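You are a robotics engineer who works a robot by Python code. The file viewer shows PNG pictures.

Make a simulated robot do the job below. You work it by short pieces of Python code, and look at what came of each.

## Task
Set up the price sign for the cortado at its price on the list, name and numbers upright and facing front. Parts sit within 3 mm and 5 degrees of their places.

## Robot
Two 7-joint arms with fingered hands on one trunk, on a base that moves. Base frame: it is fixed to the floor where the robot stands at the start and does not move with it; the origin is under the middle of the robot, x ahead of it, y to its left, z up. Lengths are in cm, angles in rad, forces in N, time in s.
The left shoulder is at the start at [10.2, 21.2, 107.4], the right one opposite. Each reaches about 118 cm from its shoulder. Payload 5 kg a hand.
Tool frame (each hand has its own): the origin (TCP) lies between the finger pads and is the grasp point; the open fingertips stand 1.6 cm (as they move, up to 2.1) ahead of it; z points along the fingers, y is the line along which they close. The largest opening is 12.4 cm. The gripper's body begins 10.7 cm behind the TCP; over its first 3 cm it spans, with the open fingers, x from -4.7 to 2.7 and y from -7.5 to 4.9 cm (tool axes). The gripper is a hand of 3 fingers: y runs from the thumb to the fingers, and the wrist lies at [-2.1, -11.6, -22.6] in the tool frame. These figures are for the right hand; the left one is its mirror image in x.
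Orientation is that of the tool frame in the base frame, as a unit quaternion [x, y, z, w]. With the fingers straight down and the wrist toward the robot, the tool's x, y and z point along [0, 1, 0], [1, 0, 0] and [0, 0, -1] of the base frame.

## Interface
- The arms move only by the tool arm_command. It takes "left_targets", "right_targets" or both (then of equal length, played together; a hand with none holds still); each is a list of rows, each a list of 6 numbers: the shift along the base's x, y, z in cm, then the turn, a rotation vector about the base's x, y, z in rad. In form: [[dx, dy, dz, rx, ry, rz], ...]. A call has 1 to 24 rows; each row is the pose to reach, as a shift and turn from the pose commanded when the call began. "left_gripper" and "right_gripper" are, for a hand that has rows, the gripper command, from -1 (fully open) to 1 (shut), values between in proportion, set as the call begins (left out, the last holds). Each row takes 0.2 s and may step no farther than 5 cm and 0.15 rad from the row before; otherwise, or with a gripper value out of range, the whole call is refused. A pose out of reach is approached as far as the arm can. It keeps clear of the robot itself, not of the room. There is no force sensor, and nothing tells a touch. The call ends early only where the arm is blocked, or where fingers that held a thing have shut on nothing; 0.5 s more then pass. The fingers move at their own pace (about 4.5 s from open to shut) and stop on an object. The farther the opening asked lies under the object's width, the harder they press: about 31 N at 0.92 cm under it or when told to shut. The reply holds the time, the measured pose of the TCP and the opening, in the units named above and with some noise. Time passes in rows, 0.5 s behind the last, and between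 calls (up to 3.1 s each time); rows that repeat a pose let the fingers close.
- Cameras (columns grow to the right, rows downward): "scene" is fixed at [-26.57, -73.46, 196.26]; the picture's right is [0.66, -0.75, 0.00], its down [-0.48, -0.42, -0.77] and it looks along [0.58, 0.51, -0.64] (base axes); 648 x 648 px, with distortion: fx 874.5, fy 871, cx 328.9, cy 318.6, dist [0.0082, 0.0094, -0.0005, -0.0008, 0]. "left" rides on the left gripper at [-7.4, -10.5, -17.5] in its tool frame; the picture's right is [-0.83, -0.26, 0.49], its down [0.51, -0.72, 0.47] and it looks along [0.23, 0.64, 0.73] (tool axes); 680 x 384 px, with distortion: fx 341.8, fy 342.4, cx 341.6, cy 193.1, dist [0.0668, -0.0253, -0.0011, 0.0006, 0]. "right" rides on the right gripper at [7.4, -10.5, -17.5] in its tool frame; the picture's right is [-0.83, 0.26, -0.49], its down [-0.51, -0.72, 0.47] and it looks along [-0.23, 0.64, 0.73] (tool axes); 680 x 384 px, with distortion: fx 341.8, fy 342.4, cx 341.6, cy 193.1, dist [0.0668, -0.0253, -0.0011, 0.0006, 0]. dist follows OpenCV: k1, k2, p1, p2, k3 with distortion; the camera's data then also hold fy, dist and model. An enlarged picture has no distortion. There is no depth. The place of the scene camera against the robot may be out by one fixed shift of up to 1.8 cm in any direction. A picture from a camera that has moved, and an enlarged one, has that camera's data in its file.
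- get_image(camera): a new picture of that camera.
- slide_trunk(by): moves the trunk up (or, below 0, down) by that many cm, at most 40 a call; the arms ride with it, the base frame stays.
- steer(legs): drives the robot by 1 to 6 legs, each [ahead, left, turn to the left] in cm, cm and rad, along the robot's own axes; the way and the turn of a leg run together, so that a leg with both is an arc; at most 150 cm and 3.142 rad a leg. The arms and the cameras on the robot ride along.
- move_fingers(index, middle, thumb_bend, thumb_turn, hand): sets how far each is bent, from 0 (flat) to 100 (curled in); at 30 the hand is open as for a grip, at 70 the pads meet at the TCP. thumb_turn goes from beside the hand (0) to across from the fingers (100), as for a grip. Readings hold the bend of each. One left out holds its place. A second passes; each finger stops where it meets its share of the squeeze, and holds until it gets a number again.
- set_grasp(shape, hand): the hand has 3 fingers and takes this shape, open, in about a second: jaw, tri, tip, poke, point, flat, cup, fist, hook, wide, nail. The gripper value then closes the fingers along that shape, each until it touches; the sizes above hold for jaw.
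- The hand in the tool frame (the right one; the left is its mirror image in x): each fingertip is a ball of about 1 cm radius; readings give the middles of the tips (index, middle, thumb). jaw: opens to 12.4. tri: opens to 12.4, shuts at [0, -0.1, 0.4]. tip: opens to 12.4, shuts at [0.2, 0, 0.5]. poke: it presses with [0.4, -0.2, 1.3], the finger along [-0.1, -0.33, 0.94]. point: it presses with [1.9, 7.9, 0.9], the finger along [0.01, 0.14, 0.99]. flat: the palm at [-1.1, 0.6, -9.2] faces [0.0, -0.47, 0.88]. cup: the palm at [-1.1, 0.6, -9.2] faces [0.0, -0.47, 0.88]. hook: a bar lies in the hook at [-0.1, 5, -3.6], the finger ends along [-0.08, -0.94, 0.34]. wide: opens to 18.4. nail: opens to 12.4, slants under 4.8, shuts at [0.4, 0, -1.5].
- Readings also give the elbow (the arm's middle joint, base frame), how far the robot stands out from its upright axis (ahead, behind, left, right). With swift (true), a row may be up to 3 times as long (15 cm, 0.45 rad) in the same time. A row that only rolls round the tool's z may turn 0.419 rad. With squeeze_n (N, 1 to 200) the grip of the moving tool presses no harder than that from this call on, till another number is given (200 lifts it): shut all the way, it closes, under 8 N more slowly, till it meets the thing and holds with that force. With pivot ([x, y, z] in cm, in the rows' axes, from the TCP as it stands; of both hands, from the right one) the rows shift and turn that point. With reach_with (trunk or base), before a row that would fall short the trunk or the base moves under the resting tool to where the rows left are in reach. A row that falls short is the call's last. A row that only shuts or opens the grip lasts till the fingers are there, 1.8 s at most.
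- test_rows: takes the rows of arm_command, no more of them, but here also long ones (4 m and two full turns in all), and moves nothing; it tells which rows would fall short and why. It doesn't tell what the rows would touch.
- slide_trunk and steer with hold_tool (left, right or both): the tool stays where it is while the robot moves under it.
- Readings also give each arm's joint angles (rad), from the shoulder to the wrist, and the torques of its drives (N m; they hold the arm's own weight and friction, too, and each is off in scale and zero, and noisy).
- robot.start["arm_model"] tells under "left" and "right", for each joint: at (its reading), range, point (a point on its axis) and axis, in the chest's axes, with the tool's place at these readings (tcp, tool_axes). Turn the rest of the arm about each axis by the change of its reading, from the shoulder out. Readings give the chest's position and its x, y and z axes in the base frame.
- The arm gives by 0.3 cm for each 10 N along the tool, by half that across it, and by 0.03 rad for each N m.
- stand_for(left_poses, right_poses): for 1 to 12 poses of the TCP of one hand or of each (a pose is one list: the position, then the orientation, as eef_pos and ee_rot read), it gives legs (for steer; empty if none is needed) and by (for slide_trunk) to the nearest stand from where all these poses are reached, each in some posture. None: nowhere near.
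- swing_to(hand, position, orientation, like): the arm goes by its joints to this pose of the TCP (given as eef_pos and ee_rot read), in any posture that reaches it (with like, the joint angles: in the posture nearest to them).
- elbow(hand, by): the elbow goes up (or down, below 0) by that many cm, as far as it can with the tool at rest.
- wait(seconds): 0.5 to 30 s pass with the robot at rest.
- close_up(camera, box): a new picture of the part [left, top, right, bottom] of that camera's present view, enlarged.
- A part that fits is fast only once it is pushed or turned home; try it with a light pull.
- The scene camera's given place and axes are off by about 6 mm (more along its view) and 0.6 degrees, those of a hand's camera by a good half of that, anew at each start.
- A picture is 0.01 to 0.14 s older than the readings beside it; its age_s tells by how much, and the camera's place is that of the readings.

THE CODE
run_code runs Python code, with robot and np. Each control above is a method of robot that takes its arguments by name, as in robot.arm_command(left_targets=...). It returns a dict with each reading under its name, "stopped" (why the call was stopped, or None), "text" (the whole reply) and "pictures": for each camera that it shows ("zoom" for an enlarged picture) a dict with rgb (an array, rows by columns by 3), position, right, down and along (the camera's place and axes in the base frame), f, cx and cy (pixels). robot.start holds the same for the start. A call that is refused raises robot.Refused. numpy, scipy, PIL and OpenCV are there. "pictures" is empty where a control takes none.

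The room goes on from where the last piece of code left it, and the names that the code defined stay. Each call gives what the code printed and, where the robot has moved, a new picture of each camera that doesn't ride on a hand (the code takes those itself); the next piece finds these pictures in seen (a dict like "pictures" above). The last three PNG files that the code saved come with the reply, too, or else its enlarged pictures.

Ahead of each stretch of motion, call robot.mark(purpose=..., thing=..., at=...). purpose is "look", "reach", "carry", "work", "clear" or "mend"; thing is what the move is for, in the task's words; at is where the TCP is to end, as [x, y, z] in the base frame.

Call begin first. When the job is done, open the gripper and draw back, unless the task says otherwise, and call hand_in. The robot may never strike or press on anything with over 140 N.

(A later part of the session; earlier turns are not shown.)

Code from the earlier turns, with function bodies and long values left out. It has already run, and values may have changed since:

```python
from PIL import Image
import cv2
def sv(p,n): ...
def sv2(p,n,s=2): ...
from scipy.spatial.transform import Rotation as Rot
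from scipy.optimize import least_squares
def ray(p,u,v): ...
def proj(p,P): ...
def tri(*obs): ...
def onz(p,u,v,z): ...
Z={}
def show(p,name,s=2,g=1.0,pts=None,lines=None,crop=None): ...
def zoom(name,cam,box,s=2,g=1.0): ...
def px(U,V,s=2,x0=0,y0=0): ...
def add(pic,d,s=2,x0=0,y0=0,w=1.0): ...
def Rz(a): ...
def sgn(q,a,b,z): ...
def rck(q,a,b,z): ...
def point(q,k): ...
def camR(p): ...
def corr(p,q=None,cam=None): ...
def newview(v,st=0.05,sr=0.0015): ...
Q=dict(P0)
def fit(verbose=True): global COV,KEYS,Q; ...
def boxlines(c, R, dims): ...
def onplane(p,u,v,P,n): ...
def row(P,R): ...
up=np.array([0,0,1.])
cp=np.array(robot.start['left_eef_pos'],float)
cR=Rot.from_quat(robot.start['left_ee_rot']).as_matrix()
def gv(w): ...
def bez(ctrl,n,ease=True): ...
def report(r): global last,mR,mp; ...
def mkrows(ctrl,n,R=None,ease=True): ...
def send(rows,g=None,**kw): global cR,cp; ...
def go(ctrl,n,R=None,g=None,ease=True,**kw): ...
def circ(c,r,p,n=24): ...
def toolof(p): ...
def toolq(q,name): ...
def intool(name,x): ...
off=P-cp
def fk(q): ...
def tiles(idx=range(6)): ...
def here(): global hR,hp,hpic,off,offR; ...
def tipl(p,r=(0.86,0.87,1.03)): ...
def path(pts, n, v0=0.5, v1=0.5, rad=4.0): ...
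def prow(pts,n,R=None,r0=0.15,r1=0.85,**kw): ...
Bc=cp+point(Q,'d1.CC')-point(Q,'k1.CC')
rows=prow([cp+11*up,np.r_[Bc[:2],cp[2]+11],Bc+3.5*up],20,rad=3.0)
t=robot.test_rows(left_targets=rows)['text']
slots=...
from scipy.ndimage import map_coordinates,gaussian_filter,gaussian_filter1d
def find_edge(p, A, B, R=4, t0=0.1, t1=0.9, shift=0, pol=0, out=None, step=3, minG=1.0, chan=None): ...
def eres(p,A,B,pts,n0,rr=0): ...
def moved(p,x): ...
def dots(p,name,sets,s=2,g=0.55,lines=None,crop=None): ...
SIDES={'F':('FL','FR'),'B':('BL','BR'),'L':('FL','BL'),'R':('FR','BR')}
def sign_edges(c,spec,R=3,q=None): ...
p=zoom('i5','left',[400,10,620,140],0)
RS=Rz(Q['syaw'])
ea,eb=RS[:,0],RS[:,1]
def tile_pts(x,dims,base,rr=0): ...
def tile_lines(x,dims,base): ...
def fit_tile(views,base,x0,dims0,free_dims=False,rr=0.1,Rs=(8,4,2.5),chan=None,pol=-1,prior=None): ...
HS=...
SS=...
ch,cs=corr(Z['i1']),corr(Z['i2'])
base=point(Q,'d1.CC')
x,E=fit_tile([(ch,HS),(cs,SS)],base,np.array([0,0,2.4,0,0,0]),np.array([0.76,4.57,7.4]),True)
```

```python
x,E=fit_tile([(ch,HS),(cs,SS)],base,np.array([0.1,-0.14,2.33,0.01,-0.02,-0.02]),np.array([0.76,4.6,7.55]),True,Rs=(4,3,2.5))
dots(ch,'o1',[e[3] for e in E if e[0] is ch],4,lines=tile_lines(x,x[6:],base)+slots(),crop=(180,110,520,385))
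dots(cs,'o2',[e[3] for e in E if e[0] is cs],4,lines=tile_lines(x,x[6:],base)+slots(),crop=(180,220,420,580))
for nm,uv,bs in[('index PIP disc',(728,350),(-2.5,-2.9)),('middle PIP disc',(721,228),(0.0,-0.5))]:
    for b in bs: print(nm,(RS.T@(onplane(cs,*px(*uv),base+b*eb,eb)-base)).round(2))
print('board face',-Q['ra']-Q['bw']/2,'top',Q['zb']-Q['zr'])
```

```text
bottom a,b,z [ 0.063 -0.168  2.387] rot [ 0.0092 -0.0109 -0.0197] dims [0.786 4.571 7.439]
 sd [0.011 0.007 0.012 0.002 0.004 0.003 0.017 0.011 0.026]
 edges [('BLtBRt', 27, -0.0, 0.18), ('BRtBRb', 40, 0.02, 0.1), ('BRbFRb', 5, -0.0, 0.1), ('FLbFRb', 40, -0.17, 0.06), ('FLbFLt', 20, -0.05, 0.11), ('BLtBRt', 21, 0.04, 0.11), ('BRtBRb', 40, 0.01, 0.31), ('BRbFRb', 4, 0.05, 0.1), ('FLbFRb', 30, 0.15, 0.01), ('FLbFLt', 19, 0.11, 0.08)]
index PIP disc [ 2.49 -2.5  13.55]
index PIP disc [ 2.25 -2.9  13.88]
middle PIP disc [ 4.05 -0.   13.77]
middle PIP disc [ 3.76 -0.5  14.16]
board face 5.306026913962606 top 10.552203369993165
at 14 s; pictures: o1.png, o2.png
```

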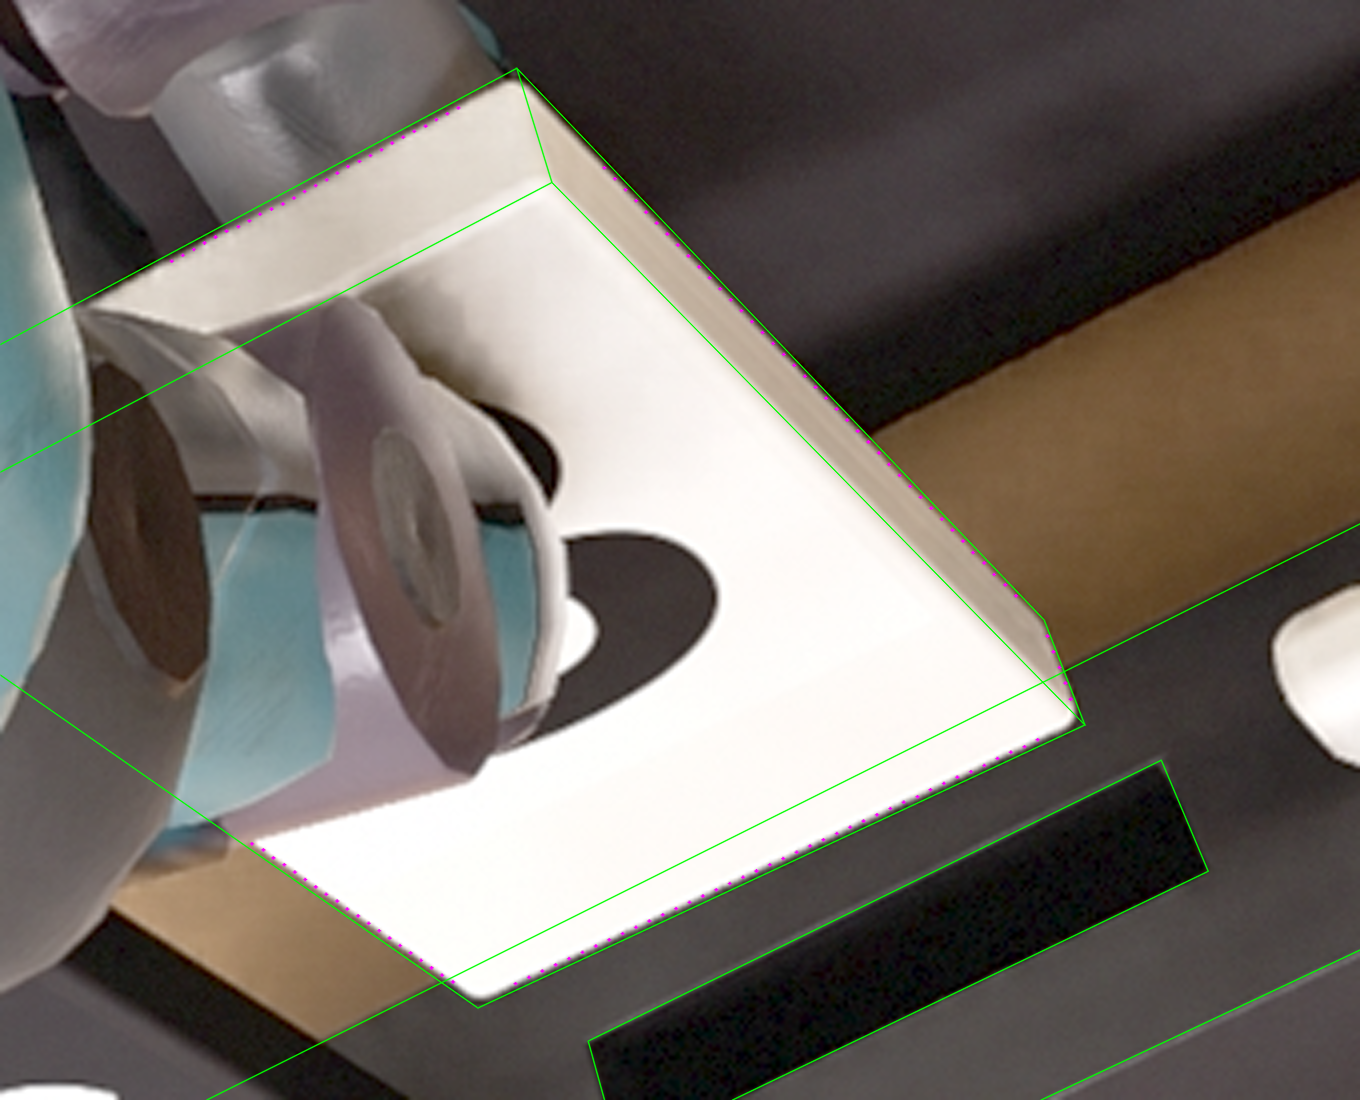

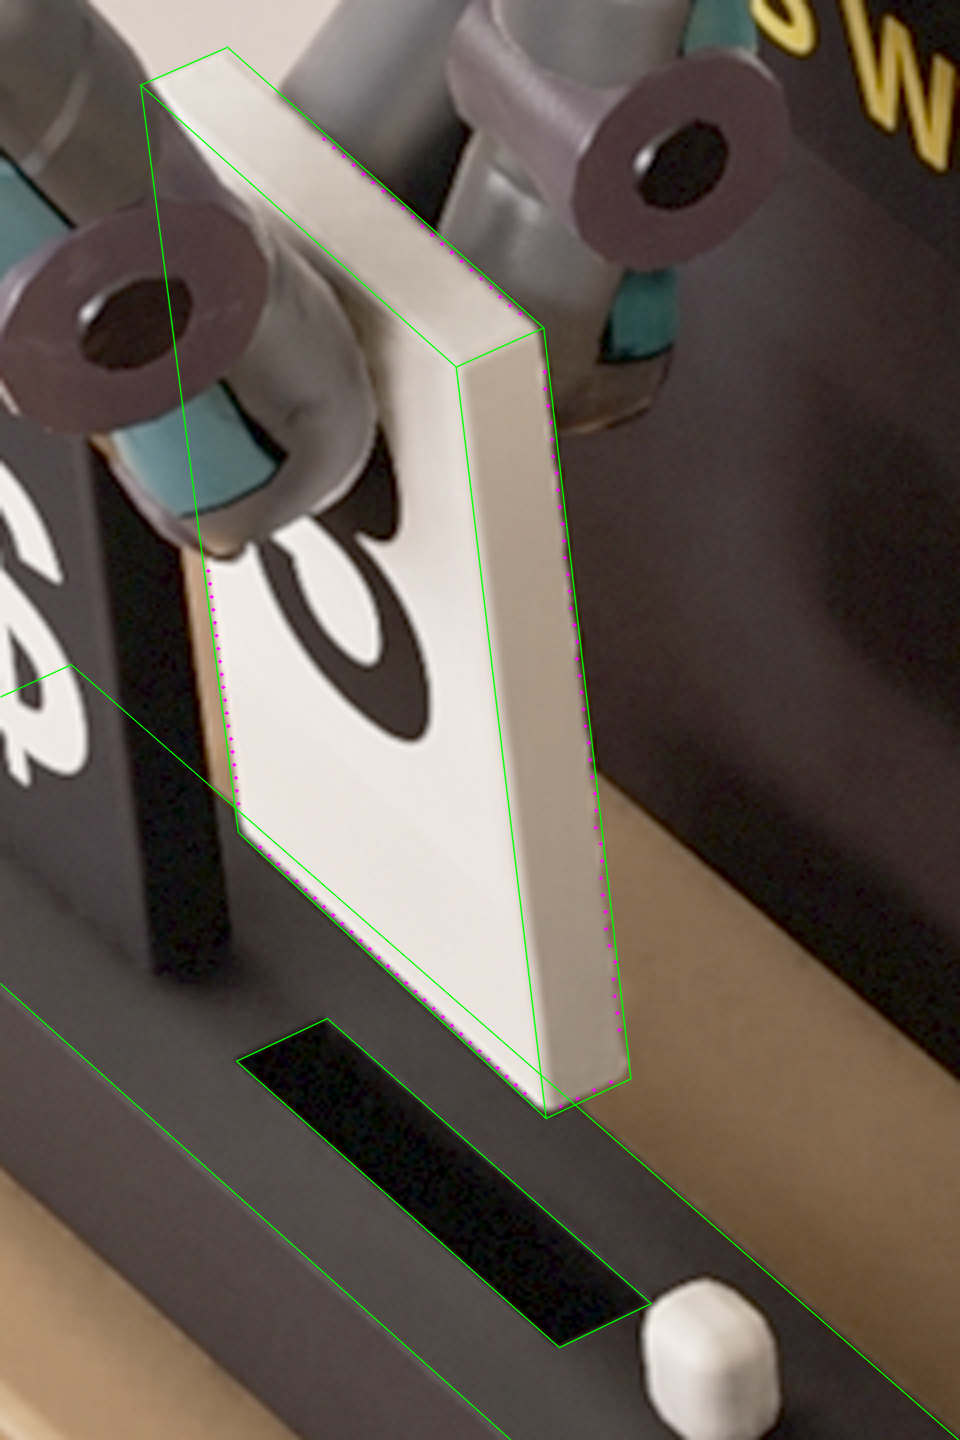

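```python
DIM=np.array([0.78,4.57,7.44])
def tile_move(x,xt,n,ease=True,**kw):
    # move the tile from pose x to pose xt (slot frame)
    Ra=RS@Rot.from_rotvec(x[3:6]).as_matrix();Rb=RS@Rot.from_rotvec(xt[3:6]).as_matrix();dR=Rb@Ra.T
    ca,cb=base+RS@x[:3],base+RS@np.array(xt[:3])
    d=cb+dR@(hp-ca)-hp
    print('shift',(RS.T@d).round(3))
    return go([cp+d],n,dR@cR,ease=ease,**kw)
def refine_cam(ps,specs,x0=np.zeros(6),Rs=(8,4,2.5),st=0.15,sr=0.003):
    y=x0.copy()
    for R in Rs:
        E=[(p,)+e for p,sp in zip(ps,specs) for e in sign_edges(moved(p,y),sp,R)]
        def res(y):
            cs_={id(p):moved(p,y) for p in ps}
            r=[eres(cs_[id(p)],point(Q,a),point(Q,b),pts,n)/0.5*min(1,np.sqrt(6/len(pts))) for p,a,b,pts,n in E]
            return np.concatenate(r+[(y[:3]-x0[:3])/st,(y[3:]-x0[3:])/sr])
        y=least_squares(res,y,loss='cauchy').x
    print('cam',y.round(4),[(a+b[-2:],round(float(np.median(eres(moved(p,y),point(Q,a),point(Q,b),pts,n))),1)) for p,a,b,pts,n in E])
    return y,E
def nov(p): 
    o=dict(p);o.pop('view',None);return corr(o)
all4=lambda n:[n+'.'+s for s in 'FBLR']
y3=np.array([Q[f'vl3_{s}{i}'] for s in 'tr' for i in range(3)]);print(y3.round(4))
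y,_=refine_cam([nov(Z['i1']),nov(Z['i4']),nov(Z['i5'])],[all4('d1')+all4('d2'),all4('d2')+all4('d3')+[('rt.B',0.55,0.95),('bb.F',0.6,0.95)],['ns.F',('bt.B',0.9,0.99),'bt.R']])
tile_move(x,[0,0,0.4,0,-0.011,0],4);here()
def snap(tag,hb=([280,190,480,330],[440,150,680,310],[400,0,640,140]),sb=[160,232,268,340]):
    hs=[corr(zoom(f'{tag}h{i}','left',b,0)) for i,b in enumerate(hb)]
    return hs,corr(zoom(tag+'s','scene',sb,0))
hs,cs=snap('j')
y,EE=refine_cam(hs,[['d1.F']+all4('d2'),all4('d2')+all4('d3')+[('rt.B',0.55,0.95),('bb.F',0.6,0.95)],['ns.F',('bt.B',0.9,0.99),'bt.R']],y)
ch=moved(hs[0],y)
x,E=fit_tile([(ch,HS),(cs,SS)],base,np.array([0,0,0.4,0,-0.011,0]),DIM,Rs=(5,3,2.5))
dots(ch,'o1',[e[3] for e in E if e[0] is ch],4,lines=tile_lines(x,x[6:],base)+slots(),crop=(180,110,520,385))
dots(cs,'o2',[e[3] for e in E if e[0] is cs],3,lines=tile_lines(x,x[6:],base)+slots(),crop=(100,80,460,560))
```

```text
[ 0.1032  0.0323  0.0646  0.0002  0.0014 -0.0019]
cam [ 0.1613 -0.0394  0.0918 -0.0016  0.0003 -0.0004] [('d1.FLFR', -0.3), ('d1.BLBR', 0.1), ('d1.FLBL', 0.1), ('d1.FRBR', 0.8), ('d2.FLFR', 0.5), ('d2.BLBR', -0.1), ('d2.FLBL', 0.4), ('d2.FLFR', 0.5), ('d2.BLBR', -0.1), ('d2.FLBL', 0.4), ('d2.FRBR', 0.4), ('d3.FLFR', 0.1), ('d3.BLBR', 0.3), ('d3.FLBL', -0.2), ('d3.FRBR', -0.2), ('rt.BLBR', 1.5), ('bb.FLFR', 0.3), ('ns.FLFR', 0.3), ('bt.BLBR', 0.1), ('bt.FRBR', 0.1)]
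shift [-0.063  0.228 -1.987]
t 14.8 stopped None pos [56.65 28.79 98.65] err [0.12 0.07 0.04] roterr [ 0.0015 -0.0081  0.0031] w 0.3
  tips [[-0.93, 1.05, 0.44], [1.51, 1.3, 0.36], [-0.11, -1.07, 0.39]] q [2.299, 1.328, -1.367, 2.267, -1.939, 1.225, -2.283] tau [25.57, -2.18, 15.5, 1.7, -0.82, -0.59, -0.03] elbow [15.06, 66.76, 109.61] chest [-1.47, 0.06, 108.8] [-9.75, -0.25, -0.003]
pic pose [56.87 28.69 98.71] vs cmd [ 0.34 -0.03  0.1 ] [-0.0001 -0.0082  0.0037]
cam [ 0.0343  0.1302 -0.0083 -0.0004 -0.0002  0.0014] [('d1.FLFR', -0.3), ('d2.FLFR', 0.5), ('d2.BLBR', -0.1), ('d2.FLBL', 0.2), ('d2.FLFR', 0.4), ('d2.BLBR', -0.1), ('d2.FLBL', 0.2), ('d2.FRBR', 0.4), ('d3.FLFR', 0.1), ('d3.BLBR', 0.3), ('d3.FLBL', -0.2), ('d3.FRBR', -0.0), ('rt.BLBR', 1.7), ('bb.FLFR', 0.3), ('ns.FLFR', 0.2), ('bt.BLBR', 0.1), ('bt.FRBR', 0.1)]
bottom a,b,z [-0.02  -0.081  0.495] rot [-0.0001 -0.0141  0.0006] dims [0.78 4.57 7.44]
 sd [0.007 0.007 0.013 0.002 0.001 0.002 0.002 0.002 0.002]
 edges [('BLtBRt', 27, 0.15, 0.17), ('BRtBRb', 40, 0.0, 0.09), ('BRbFRb', 5, -0.19, 0.17), ('FLbFRb', 40, -0.36, 0.08), ('FLbFLt', 20, -0.26, 0.11), ('BLtBRt', 21, 0.04, 0.15), ('BRtBRb', 40, -0.06, 0.23), ('BRbFRb', 4, 0.4, 0.1), ('FLbFRb', 30, 0.5, 0.1), ('FLbFLt', 19, 0.33, 0.11)]
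at 15 s; pictures: scene, o1.png, o2.png
```

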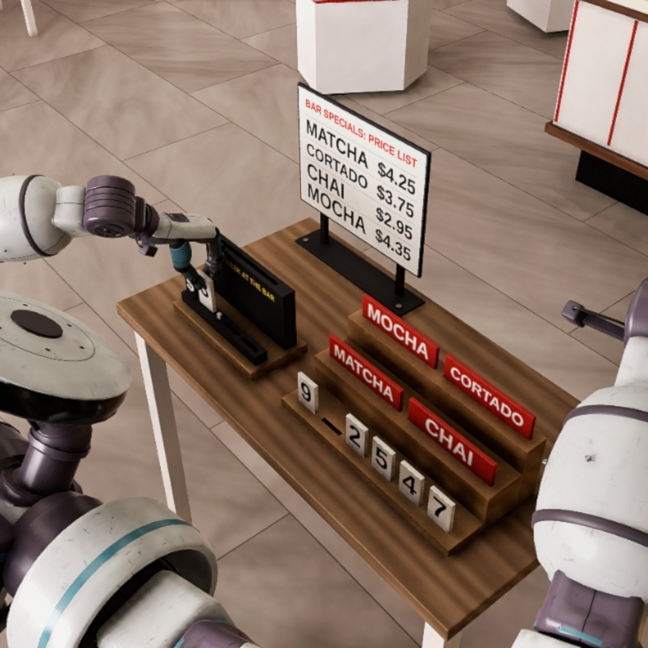

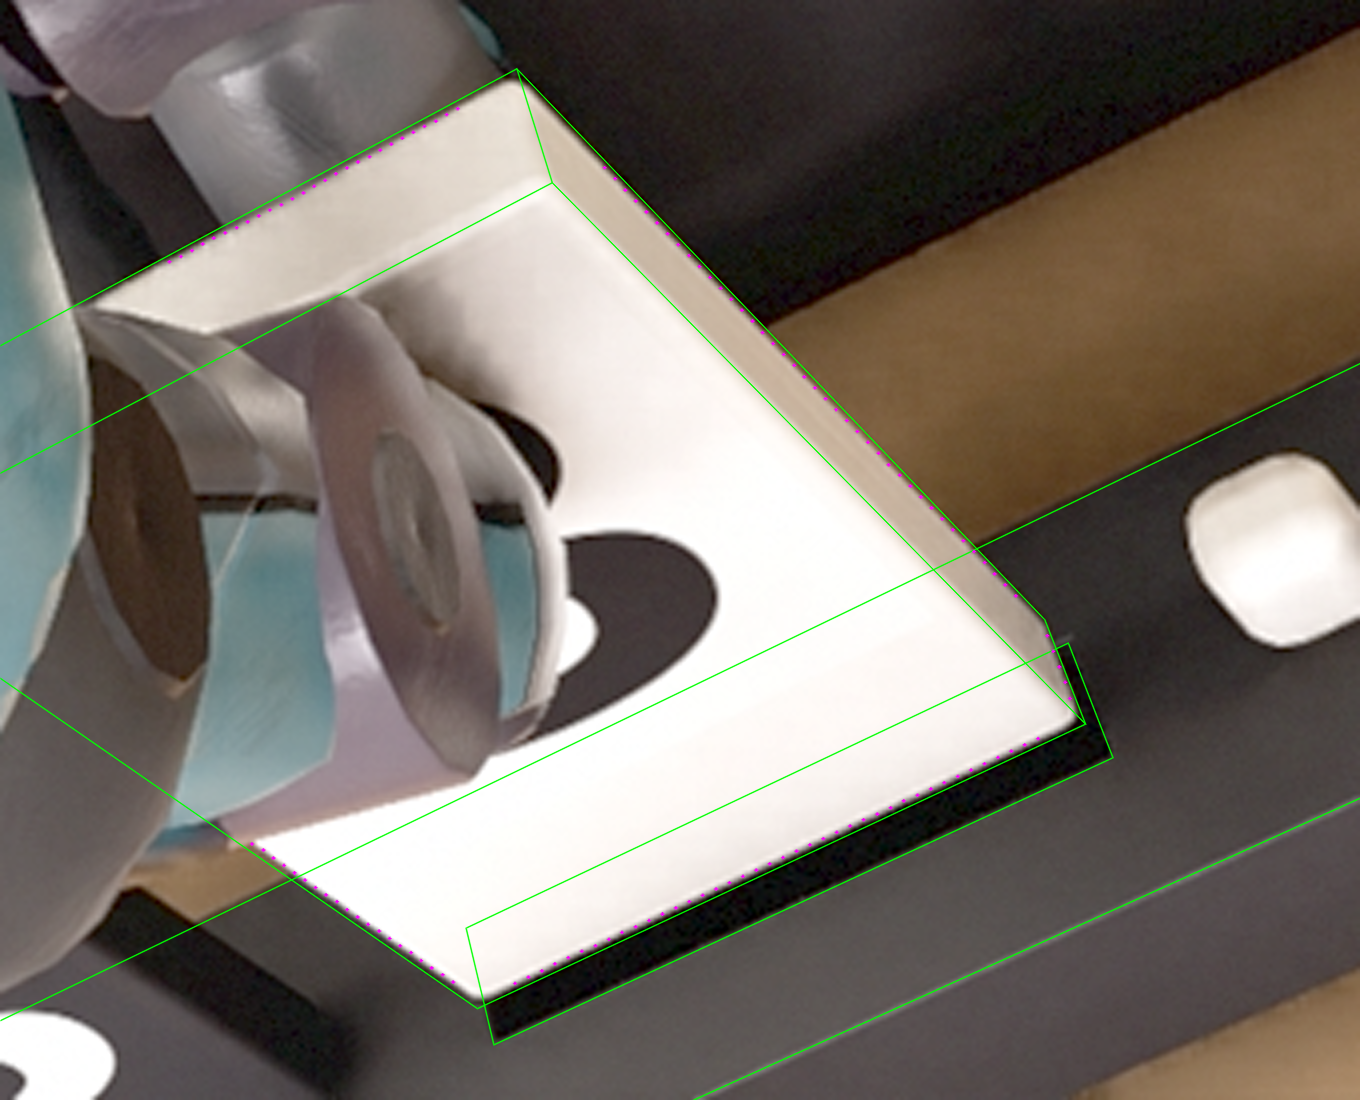

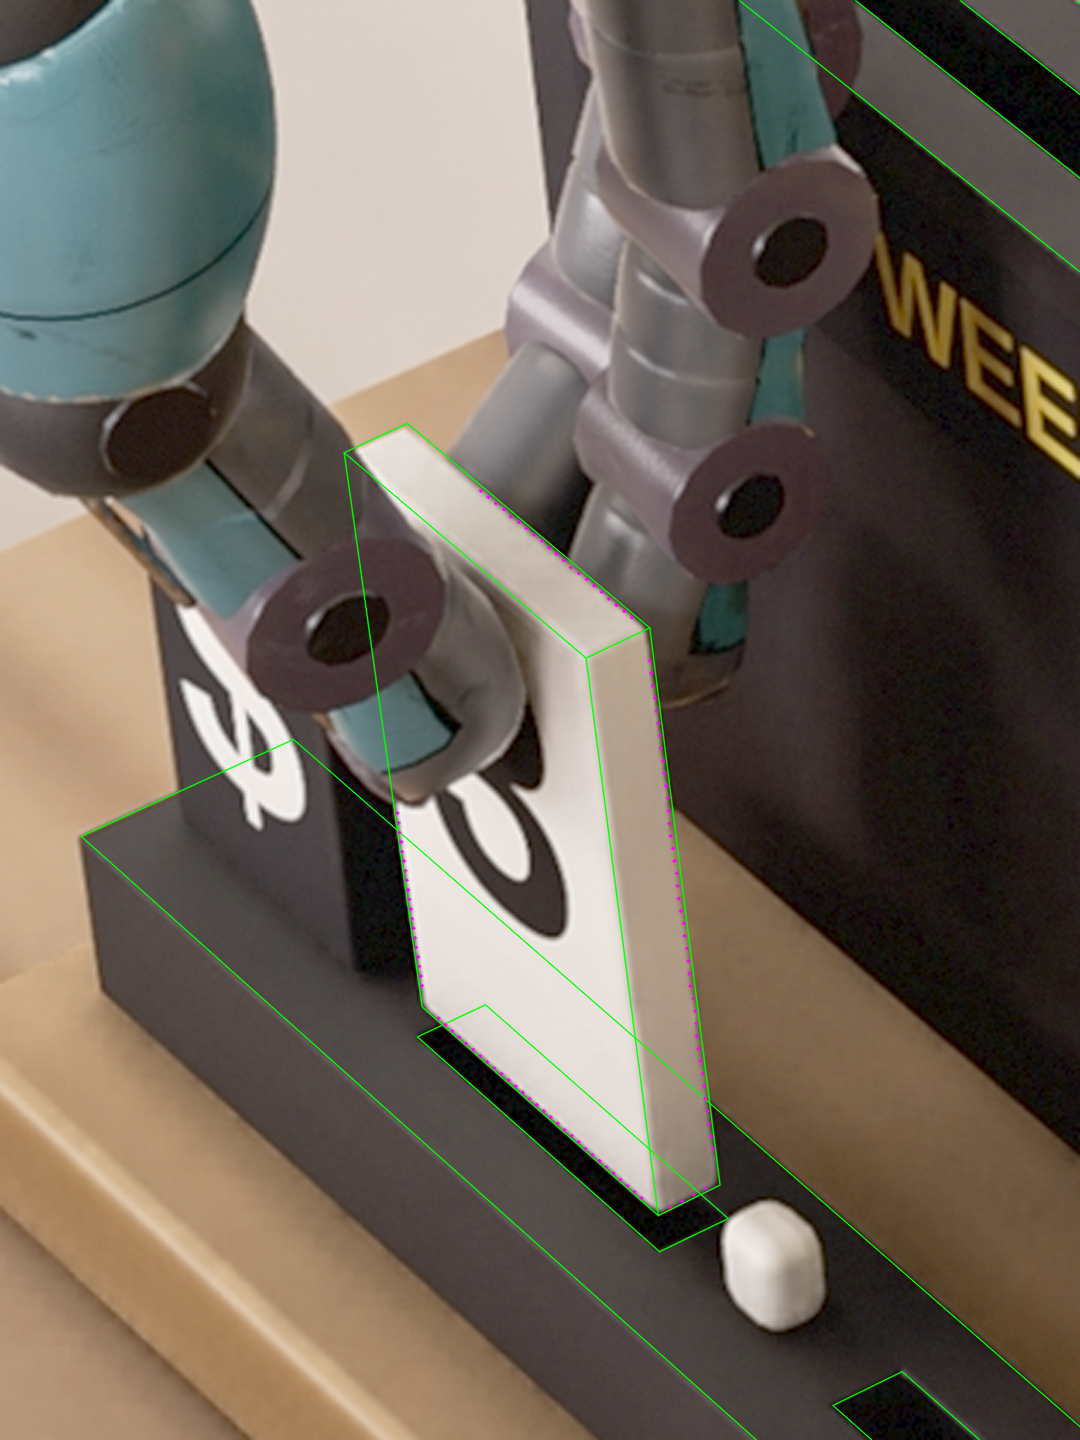

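```python
EOBS=[]
def add_edges(pic,spec,R=2.5):
    for e in sign_edges(corr(Z[pic]),spec,R): EOBS.append((pic,)+e)
add_edges('s2',['d1.F','d1.R','d2.F','d2.R','d3.F','d3.R',('rt.B',0.2,0.97),('rt.L',0.05,0.35)])
add_edges('s1',['d1.F','ns.F','ns.R','bt.L',('bt.B',0.02,0.98)])
add_edges('i1',['d1.F','d1.R','d2.F',('rt.B',0.45,0.62)])
add_edges('i4',['d2.F','d3.F','d3.L',('rt.B',0.5,0.97),'rt.R'])
add_edges('i5',[('ns.F',0.6,0.97),('bt.B',0.9,0.99),'bt.R'])
add_edges('l1',[('bt.B',0.65,0.98),('ns.F',0.75,0.98),('rt.B',0.7,0.98)])
def xe(q):
    cs_={};r=[]
    for pic,a,b,pts,n in EOBS:
        if pic not in cs_: cs_[pic]=corr(Z[pic],q)
        r.append(eres(cs_[pic],point(q,a),point(q,b),pts,n)/0.3*min(1,np.sqrt(6/len(pts))))
    return np.concatenate(r)
XRES=[xe];fit()
print([(pic,a+b[-2:],len(pts),round(float(np.median(eres(corr(Z[pic]),point(Q,a),point(Q,b),pts,n))),1)) for pic,a,b,pts,n in EOBS])
RK=Rz(Q['kyaw']);RS=Rz(Q['syaw']);ea,eb=RS[:,0],RS[:,1];base=point(Q,'d1.CC')
x_,E=fit_tile([(corr(Z['i1']),HS),(corr(Z['i2']),SS)],base,np.array([0.06,-0.17,2.38,0.01,-0.01,-0.02]),DIM,True,Rs=(3,2.5))
hs=[corr(Z[f'jh{i}']) for i in range(3)];cs=corr(Z['js'])
SP1=[['d1.F',('d1.R',0.1,0.6),'d2.F',('rt.B',0.45,0.62)],['d2.F','d3.F','d3.L',('rt.B',0.5,0.97),'rt.R'],[('ns.F',0.6,0.97),('bt.B',0.9,0.99),'bt.R']]
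y,EE=refine_cam(hs,SP1,np.zeros(6));ch=moved(hs[0],y)
x,E=fit_tile([(ch,HS),(cs,SS)],base,np.array([0,0,0.4,0,-0.011,0]),DIM,True,Rs=(4,3,2.5))
```

```text
rms px 0.62
s1 bt.FL [-0.5 -2. ]
sx=62.795±0.148, sy=23.012±0.125, syaw=-0.172±0.003, zb=101.988±0.142, z0=89.299±0.158, zr=91.428±0.155, bw=2.766±0.011, bl=24.865±0.076, sw=0.890±0.010, sl=18.055±0.061, ra=-6.683±0.021, rw=2.792±0.011, rl=24.871±0.076, rb=-0.010±0.008, d1=4.773±0.018, d2=-3.198±0.014, d3=-8.978±0.028, dl=4.702±0.015, dw=0.906±0.006, nb=0.008±0.014, kx=46.771±0.131, ky=-16.734±0.111, kyaw=-0.171±0.003, L=40.804±0.123, a1=7.435±0.029, a2=14.898±0.049, a3=19.327±0.061, zt=87.096±0.165, h1=88.819±0.159, h2=94.521±0.151, h3=99.509±0.146, ka=2.450±0.018, kb0=15.979±0.049, kp=6.380±0.019, kl=4.767±0.016, kw=0.891±0.009, na2=9.917±0.037, na3=17.373±0.056, nbb=9.967±0.031, nl=18.135±0.057, nw=0.878±0.014, bx=84.708±0.177, by=4.051±0.125, bz=88.063±0.168, scene_t0=0.976±0.313, scene_r0=-0.002±0.001, scene_t1=-0.557±0.127, scene_r1=0.007±0.002, scene_t2=-0.174±0.425, scene_r2=0.010±0.002, left_t0=-0.374±0.070, left_r0=0.001±0.002, left_t1=0.030±0.069, left_r1=-0.004±0.002, left_t2=0.407±0.168, left_r2=0.000±0.002, right_t0=0.237±0.208, right_r0=0.004±0.004, right_t1=-0.132±0.170, right_r1=-0.004±0.003, right_t2=-0.192±0.193, right_r2=0.001±0.003
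[('s2', 'd1.FLFR', 28, -0.2), ('s2', 'd1.FRBR', 6, -0.2), ('s2', 'd2.FLFR', 30, 0.4), ('s2', 'd2.FRBR', 6, -0.1), ('s2', 'd3.FLFR', 31, 0.2), ('s2', 'd3.FRBR', 7, 0.0), ('s2', 'rt.BLBR', 40, -0.0), ('s2', 'rt.FLBL', 7, 0.1), ('s1', 'd1.FLFR', 28, -0.2), ('s1', 'ns.FLFR', 40, -0.0), ('s1', 'ns.FRBR', 6, -0.1), ('s1', 'bt.FLBL', 20, 0.0), ('s1', 'bt.BLBR', 40, -0.1), ('i1', 'd1.FLFR', 32, -0.3), ('i1', 'd1.FRBR', 8, 0.2), ('i1', 'd2.FLFR', 19, 0.5), ('i1', 'rt.BLBR', 39, 0.1), ('i4', 'd2.FLFR', 40, 0.3), ('i4', 'd3.FLFR', 40, -0.1), ('i4', 'd3.FLBL', 7, 0.0), ('i4', 'rt.BLBR', 40, 0.2), ('i4', 'rt.FRBR', 27, 0.1), ('i5', 'ns.FLFR', 40, 0.0), ('i5', 'bt.BLBR', 31, -0.0), ('i5', 'bt.FRBR', 24, -0.1), ('l1', 'bt.BLBR', 40, 0.2), ('l1', 'ns.FLFR', 38, 0.2), ('l1', 'rt.BLBR', 40, 0.1)]
bottom a,b,z [ 0.065 -0.168  2.385] rot [ 0.0097 -0.0104 -0.0198] dims [0.789 4.574 7.44 ]
 sd [0.011 0.007 0.012 0.002 0.004 0.003 0.017 0.011 0.026]
 edges [('BLtBRt', 27, 0.0, 0.18), ('BRtBRb', 40, 0.01, 0.09), ('BRbFRb', 5, -0.02, 0.13), ('FLbFRb', 40, -0.15, 0.08), ('FLbFLt', 20, -0.04, 0.1), ('BLtBRt', 21, 0.03, 0.1), ('BRtBRb', 40, 0.01, 0.31), ('BRbFRb', 4, 0.04, 0.1), ('FLbFRb', 30, 0.12, 0.01), ('FLbFLt', 19, 0.1, 0.09)]
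cam [-0.0004  0.1737 -0.0452  0.0006  0.0002  0.001 ] [('d1.FLFR', -0.3), ('d1.FRBR', -0.1), ('d2.FLFR', 0.5), ('rt.BLBR', 0.1), ('d2.FLFR', 0.3), ('d3.FLFR', -0.1), ('d3.FLBL', 0.1), ('rt.BLBR', 0.3), ('rt.FRBR', 0.1), ('ns.FLFR', 0.1), ('bt.BLBR', -0.1), ('bt.FRBR', -0.1)]
bottom a,b,z [ 0.003 -0.04   0.438] rot [-0.0005 -0.0151  0.0007] dims [0.79  4.579 7.458]
 sd [0.01  0.007 0.012 0.002 0.003 0.003 0.016 0.011 0.027]
 edges [('BLtBRt', 27, -0.06, 0.16), ('BRtBRb', 40, 0.01, 0.09), ('BRbFRb', 5, 0.02, 0.1), ('FLbFRb', 40, -0.01, 0.08), ('FLbFLt', 20, -0.06, 0.09), ('BLtBRt', 21, 0.23, 0.13), ('BRtBRb', 40, 0.01, 0.23), ('BRbFRb', 4, 0.05, 0.01), ('FLbFRb', 30, -0.07, 0.09), ('FLbFLt', 19, 0.1, 0.08)]
at 15 s; pictures: none, as the robot has not moved
```

```python
DIM=np.array([0.79,4.577,7.45])
tile_move(x,[0,0.01,-0.4,0,-0.015,0],4,ease=False);here()
hs,cs=snap('k')
y,EE=refine_cam(hs,[['d2.F',('rt.B',0.45,0.62)]]+SP1[1:],np.zeros(6));ch=moved(hs[0],y)
HS2=[('BLt','BRt',0.5,0.93),('BRt','BRb',0.15,0.8),('FLb','FLt',0.2,0.36)]
SS2=[('BLt','BRt',0.3,0.95),('BRt','BRb',0.05,0.8),('FLb','FLt',0.2,0.36)]
x,E=fit_tile([(ch,HS2),(cs,SS2)],base,np.array([0,0,-0.4,0,-0.015,0]),DIM,Rs=(6,3,2.5),prior=np.array([.1,.1,.3,.02,.02,.02]))
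dots(ch,'o1',[e[3] for e in E if e[0] is ch],3,crop=(180,110,520,385))
dots(cs,'o2',[e[3] for e in E if e[0] is cs],2,crop=(60,0,500,600))
```

```text
shift [-0.003  0.046 -0.838]
t 15.9 stopped None pos [56.56 28.93 97.69] err [ 0.03  0.17 -0.08] roterr [ 0.0012 -0.0053  0.0037] w 0.3
  tips [[-0.93, 1.05, 0.44], [1.51, 1.3, 0.36], [-0.11, -1.07, 0.39]] q [2.283, 1.333, -1.372, 2.272, -1.955, 1.213, -2.278] tau [25.56, -2.75, 15.49, 1.68, -0.79, -0.57, 0.03] elbow [14.57, 67.03, 109.21] chest [-1.47, 0.07, 108.8] [-9.75, -0.25, -0.003]
pic pose [56.77 28.89 97.81] vs cmd [0.23 0.12 0.04] [ 0.0019 -0.0067  0.0031]
cam [-0.0265  0.0421  0.0255  0.0011  0.0044 -0.0005] [('d2.FLFR', 0.3), ('rt.BLBR', 0.1), ('d2.FLFR', 0.1), ('d3.FLFR', 0.1), ('d3.FLBL', 0.2), ('rt.BLBR', 0.1), ('rt.FRBR', 0.1), ('ns.FLFR', -0.1), ('bt.BLBR', -0.1)]
bottom a,b,z [-0.044 -0.008 -0.396] rot [-0.0024 -0.0163 -0.0012] dims [0.79  4.577 7.45 ]
 sd [0.02  0.018 0.028 0.004 0.005 0.003 0.002 0.002 0.002]
 edges [('BLtBRt', 27, 0.01, 0.2), ('BRtBRb', 39, -0.15, 0.13), ('FLbFLt', 10, -0.25, 0.61), ('BLtBRt', 21, -0.16, 0.17), ('BRtBRb', 40, 0.07, 0.28), ('FLbFLt', 9, 0.16, 0.12)]
at 16 s; pictures: scene, o1.png, o2.png
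```

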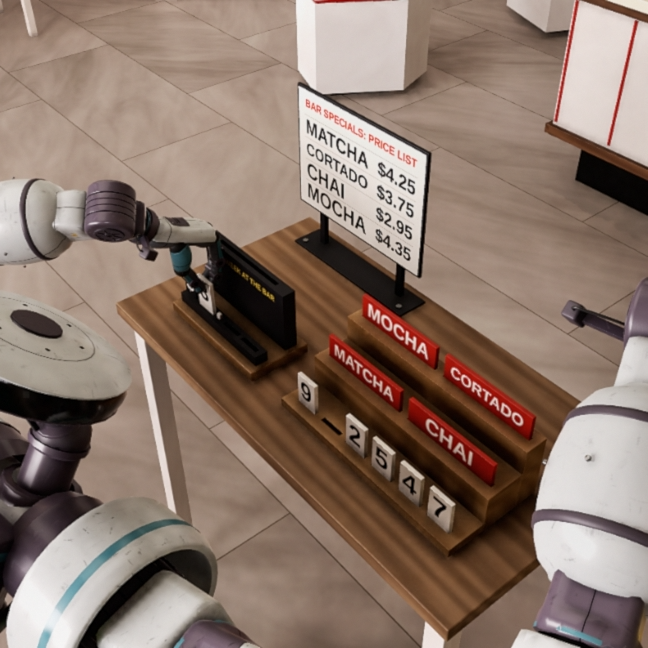

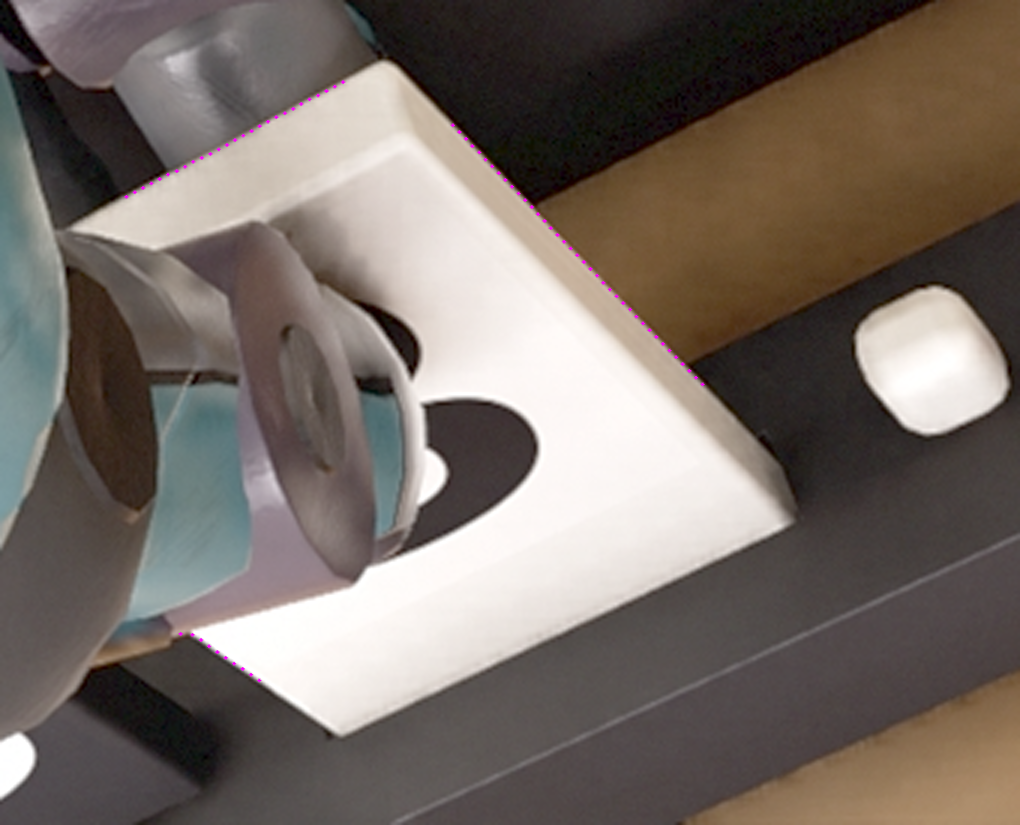

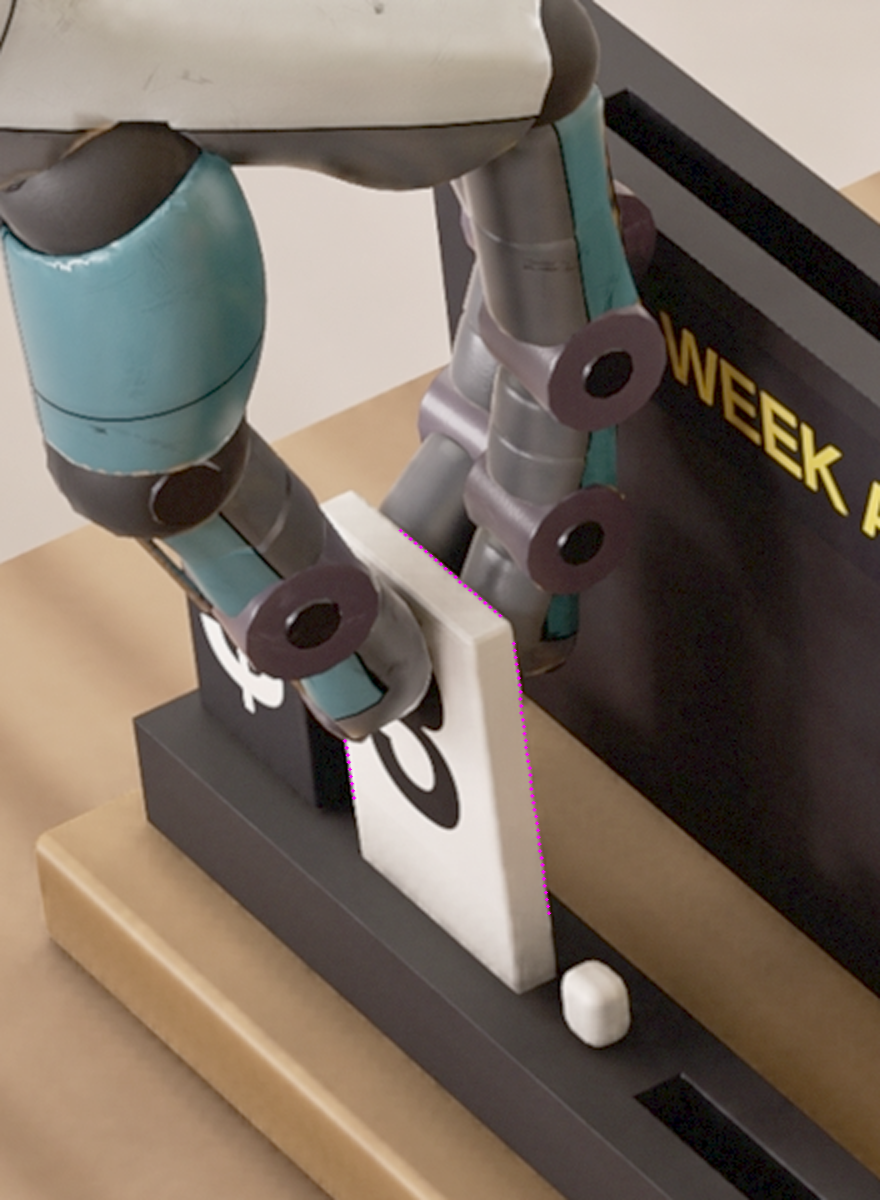

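```python
c=corr(Z['s2'])
for (U,V,a) in [(165,73,-.39),(286,179,-.39),(205,56,.39),(324,160,.39)]:
    print('$',(RS.T@(onplane(c,*px(U,V),base+a*ea,ea)-base)).round(2))
c=corr(Z['l1'])
L=[]
for d in(0,1.2,1.6):
    for n in('d3','ns'): L.append((point(Q,n+'.BR')-d*up+1.0*eb,point(Q,n+'.BR')-d*up+1.8*eb))
show(c,'o1',6,0.35,lines=L,crop=(380,330,540,385));show(c,'o2',6,0.45,lines=L,crop=(160,80,320,160))
print('name slot floor',onplane(c,*px(559,215),point(Q,'ns.BR'),RS[:,0])-point(Q,'ns.BR'))
```

```text
$ [-0.39  7.12  5.6 ]
$ [-0.39  3.53  5.56]
$ [0.39 7.18 5.54]
$ [0.39 3.65 5.5 ]
name slot floor [ 0.07444615  0.42883391 -1.39771445]
at 16 s; pictures: o1.png, o2.png
```

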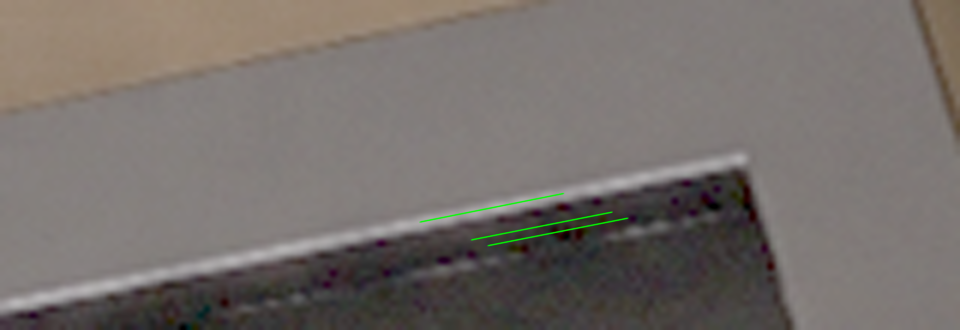

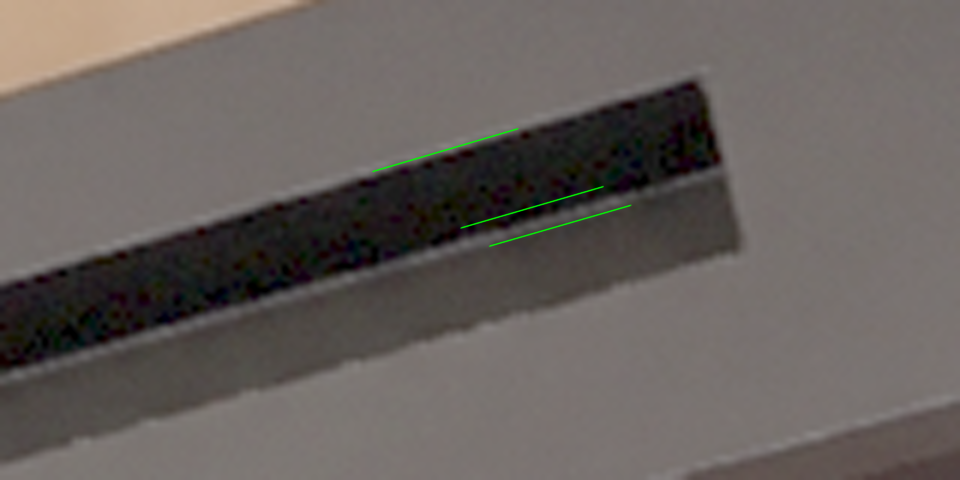

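```python
robot.mark(purpose='work',thing='digit 3',at=[float(v) for v in hp-1.65*up])
go([cp-1.65*up+0.02*ea],5);here()
def check_in(tag,z0,sb=[160,232,268,340],sp=None):
    global hs,cs,ch,x,y
    hs,cs=snap(tag,sb=sb)
    y,EE=refine_cam(hs,sp or [['d2.F',('rt.B',0.45,0.62)]]+SP1[1:],np.zeros(6));ch=moved(hs[0],y)
    H=[('BLt','BRt',0.5,0.93),('BRt','BRb',0.15,0.62)]
    S=[('BLt','BRt',0.3,0.95),('BRt','BRb',0.05,0.62),('FLb','FLt',0.3,0.37)]
    x,E=fit_tile([(ch,H),(cs,S)],base,np.array([0,0,z0,0,-0.015,0]),DIM,Rs=(6,3,2.5),prior=np.array([.05,.05,.3,.02,.02,.02]))
    dots(ch,'o1',[e[3] for e in E if e[0] is ch],3,crop=(180,110,520,385))
    dots(cs,'o2',[e[3] for e in E if e[0] is cs],2,crop=(60,0,500,600))
check_in('m',-2.0)
```

```text
t 17.1 stopped None pos [56.61 28.87 96.47] err [0.06 0.11 0.35] roterr [ 0.0006 -0.011   0.0051] w 0.18
  tips [[-0.85, 1.02, 0.64], [1.53, 1.22, 0.45], [-0.1, -1.22, 0.35]] q [2.257, 1.339, -1.379, 2.281, -1.984, 1.19, -2.267] tau [21.06, -1.79, 11.72, 2.76, 0.07, 0.11, -0.04] elbow [14.41, 66.81, 108.97] chest [-1.42, -0.06, 108.76] [-9.75, -0.25, -0.003]
pic pose [56.83 28.96 96.6 ] vs cmd [0.28 0.2  0.47] [ 0.     -0.0135  0.0035]
cam [ 0.0777 -0.0071  0.055  -0.0021  0.0063  0.002 ] [('d2.FLFR', 0.3), ('rt.BLBR', 0.1), ('d2.FLFR', 0.1), ('d3.FLFR', -0.1), ('d3.FLBL', 0.1), ('rt.BLBR', 0.1), ('rt.FRBR', 0.1), ('ns.FLFR', 0.1)]
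bottom a,b,z [ 0.018  0.008 -1.649] rot [ 0.0047 -0.0291  0.0056] dims [0.79  4.577 7.45 ]
 sd [0.025 0.025 0.031 0.005 0.006 0.004 0.002 0.002 0.002]
 edges [('BLtBRt', 27, 0.16, 0.15), ('BRtBRb', 28, -0.04, 0.09), ('BLtBRt', 21, -0.34, 0.14), ('BRtBRb', 33, 0.08, 0.36), ('FLbFLt', 4, -0.04, 0.57)]
at 17 s; pictures: scene, o1.png, o2.png
```

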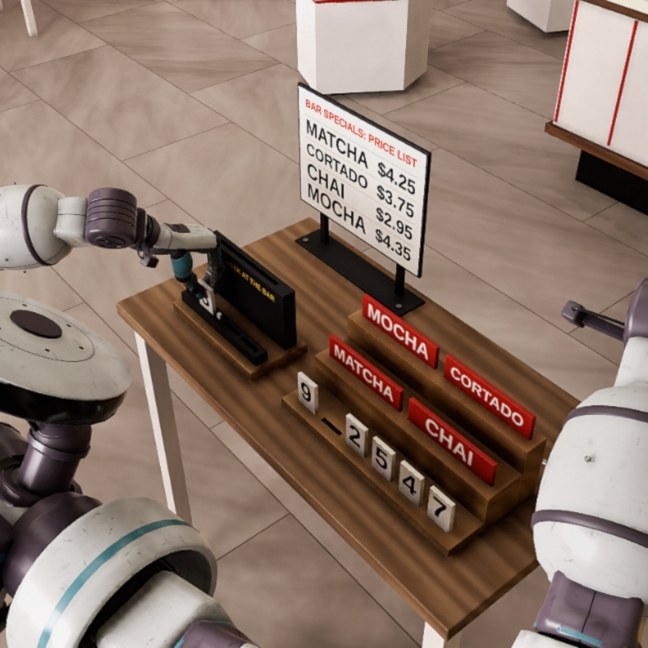

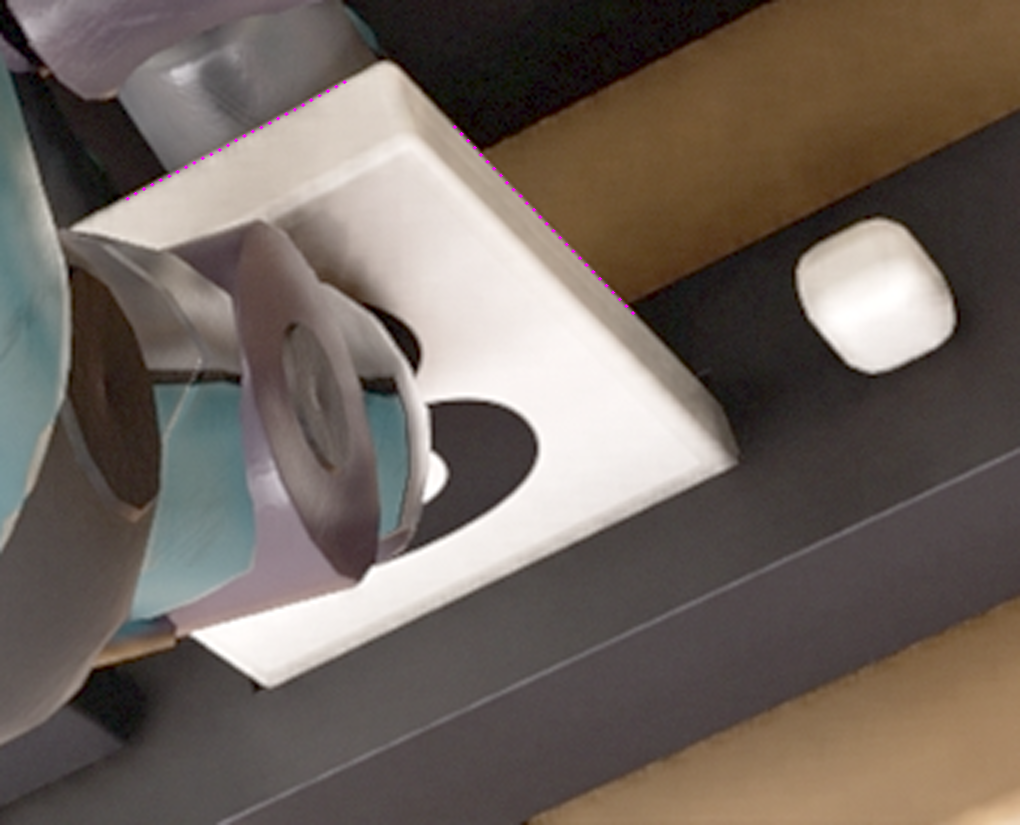

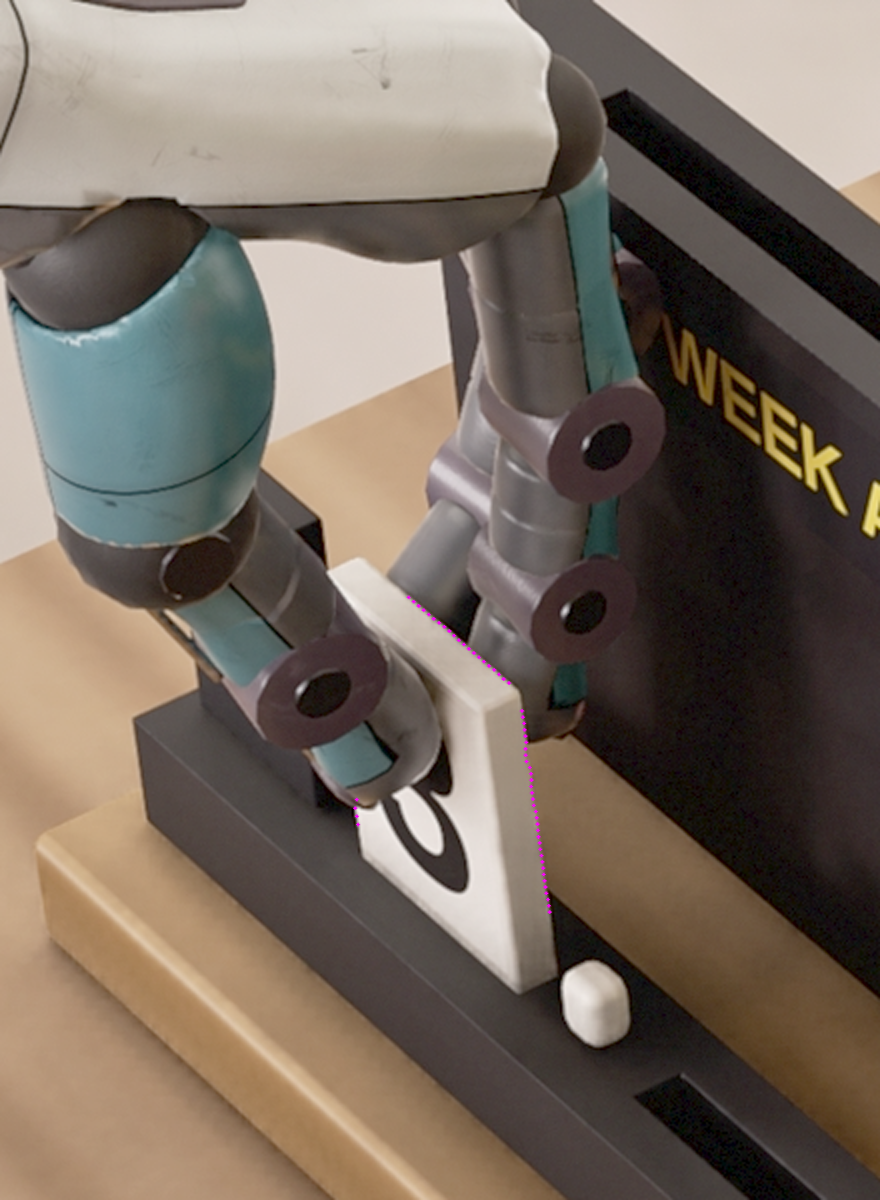

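```python
go([cp-0.3*up],2);here()
check_in('n',-1.7)
```

```text
t 17.7 stopped None pos [56.58 28.87 96.42] err [0.03 0.11 0.6 ] roterr [-0.001  -0.0122  0.0065] w 0.19
  tips [[-0.85, 1.02, 0.64], [1.53, 1.22, 0.45], [-0.12, -1.14, 0.35]] q [2.255, 1.34, -1.379, 2.283, -1.988, 1.189, -2.267] tau [17.97, -1.93, 9.28, 3.99, 0.72, 0.72, -0.16] elbow [14.4, 66.95, 109.07] chest [-1.44, -0.06, 108.76] [-9.75, -0.25, -0.003]
pic pose [56.84 28.92 96.47] vs cmd [0.28 0.16 0.65] [-0.0005 -0.0141  0.0043]
cam [ 0.0113  0.0071 -0.0182 -0.0008  0.0063  0.0019] [('d2.FLFR', 0.1), ('rt.BLBR', 0.1), ('d2.FLFR', 0.1), ('d3.FLFR', -0.1), ('d3.FLBL', 0.1), ('rt.BLBR', 0.1), ('rt.FRBR', -0.1), ('ns.FLFR', 0.1)]
bottom a,b,z [ 0.014  0.007 -1.655] rot [ 0.0046 -0.0307  0.0078] dims [0.79  4.577 7.45 ]
 sd [0.025 0.025 0.03  0.005 0.006 0.004 0.002 0.002 0.002]
 edges [('BLtBRt', 27, 0.16, 0.17), ('BRtBRb', 28, -0.03, 0.09), ('BLtBRt', 22, -0.34, 0.19), ('BRtBRb', 33, 0.21, 0.31), ('FLbFLt', 4, -0.08, 0.35)]
at 18 s; pictures: scene, o1.png, o2.png
```

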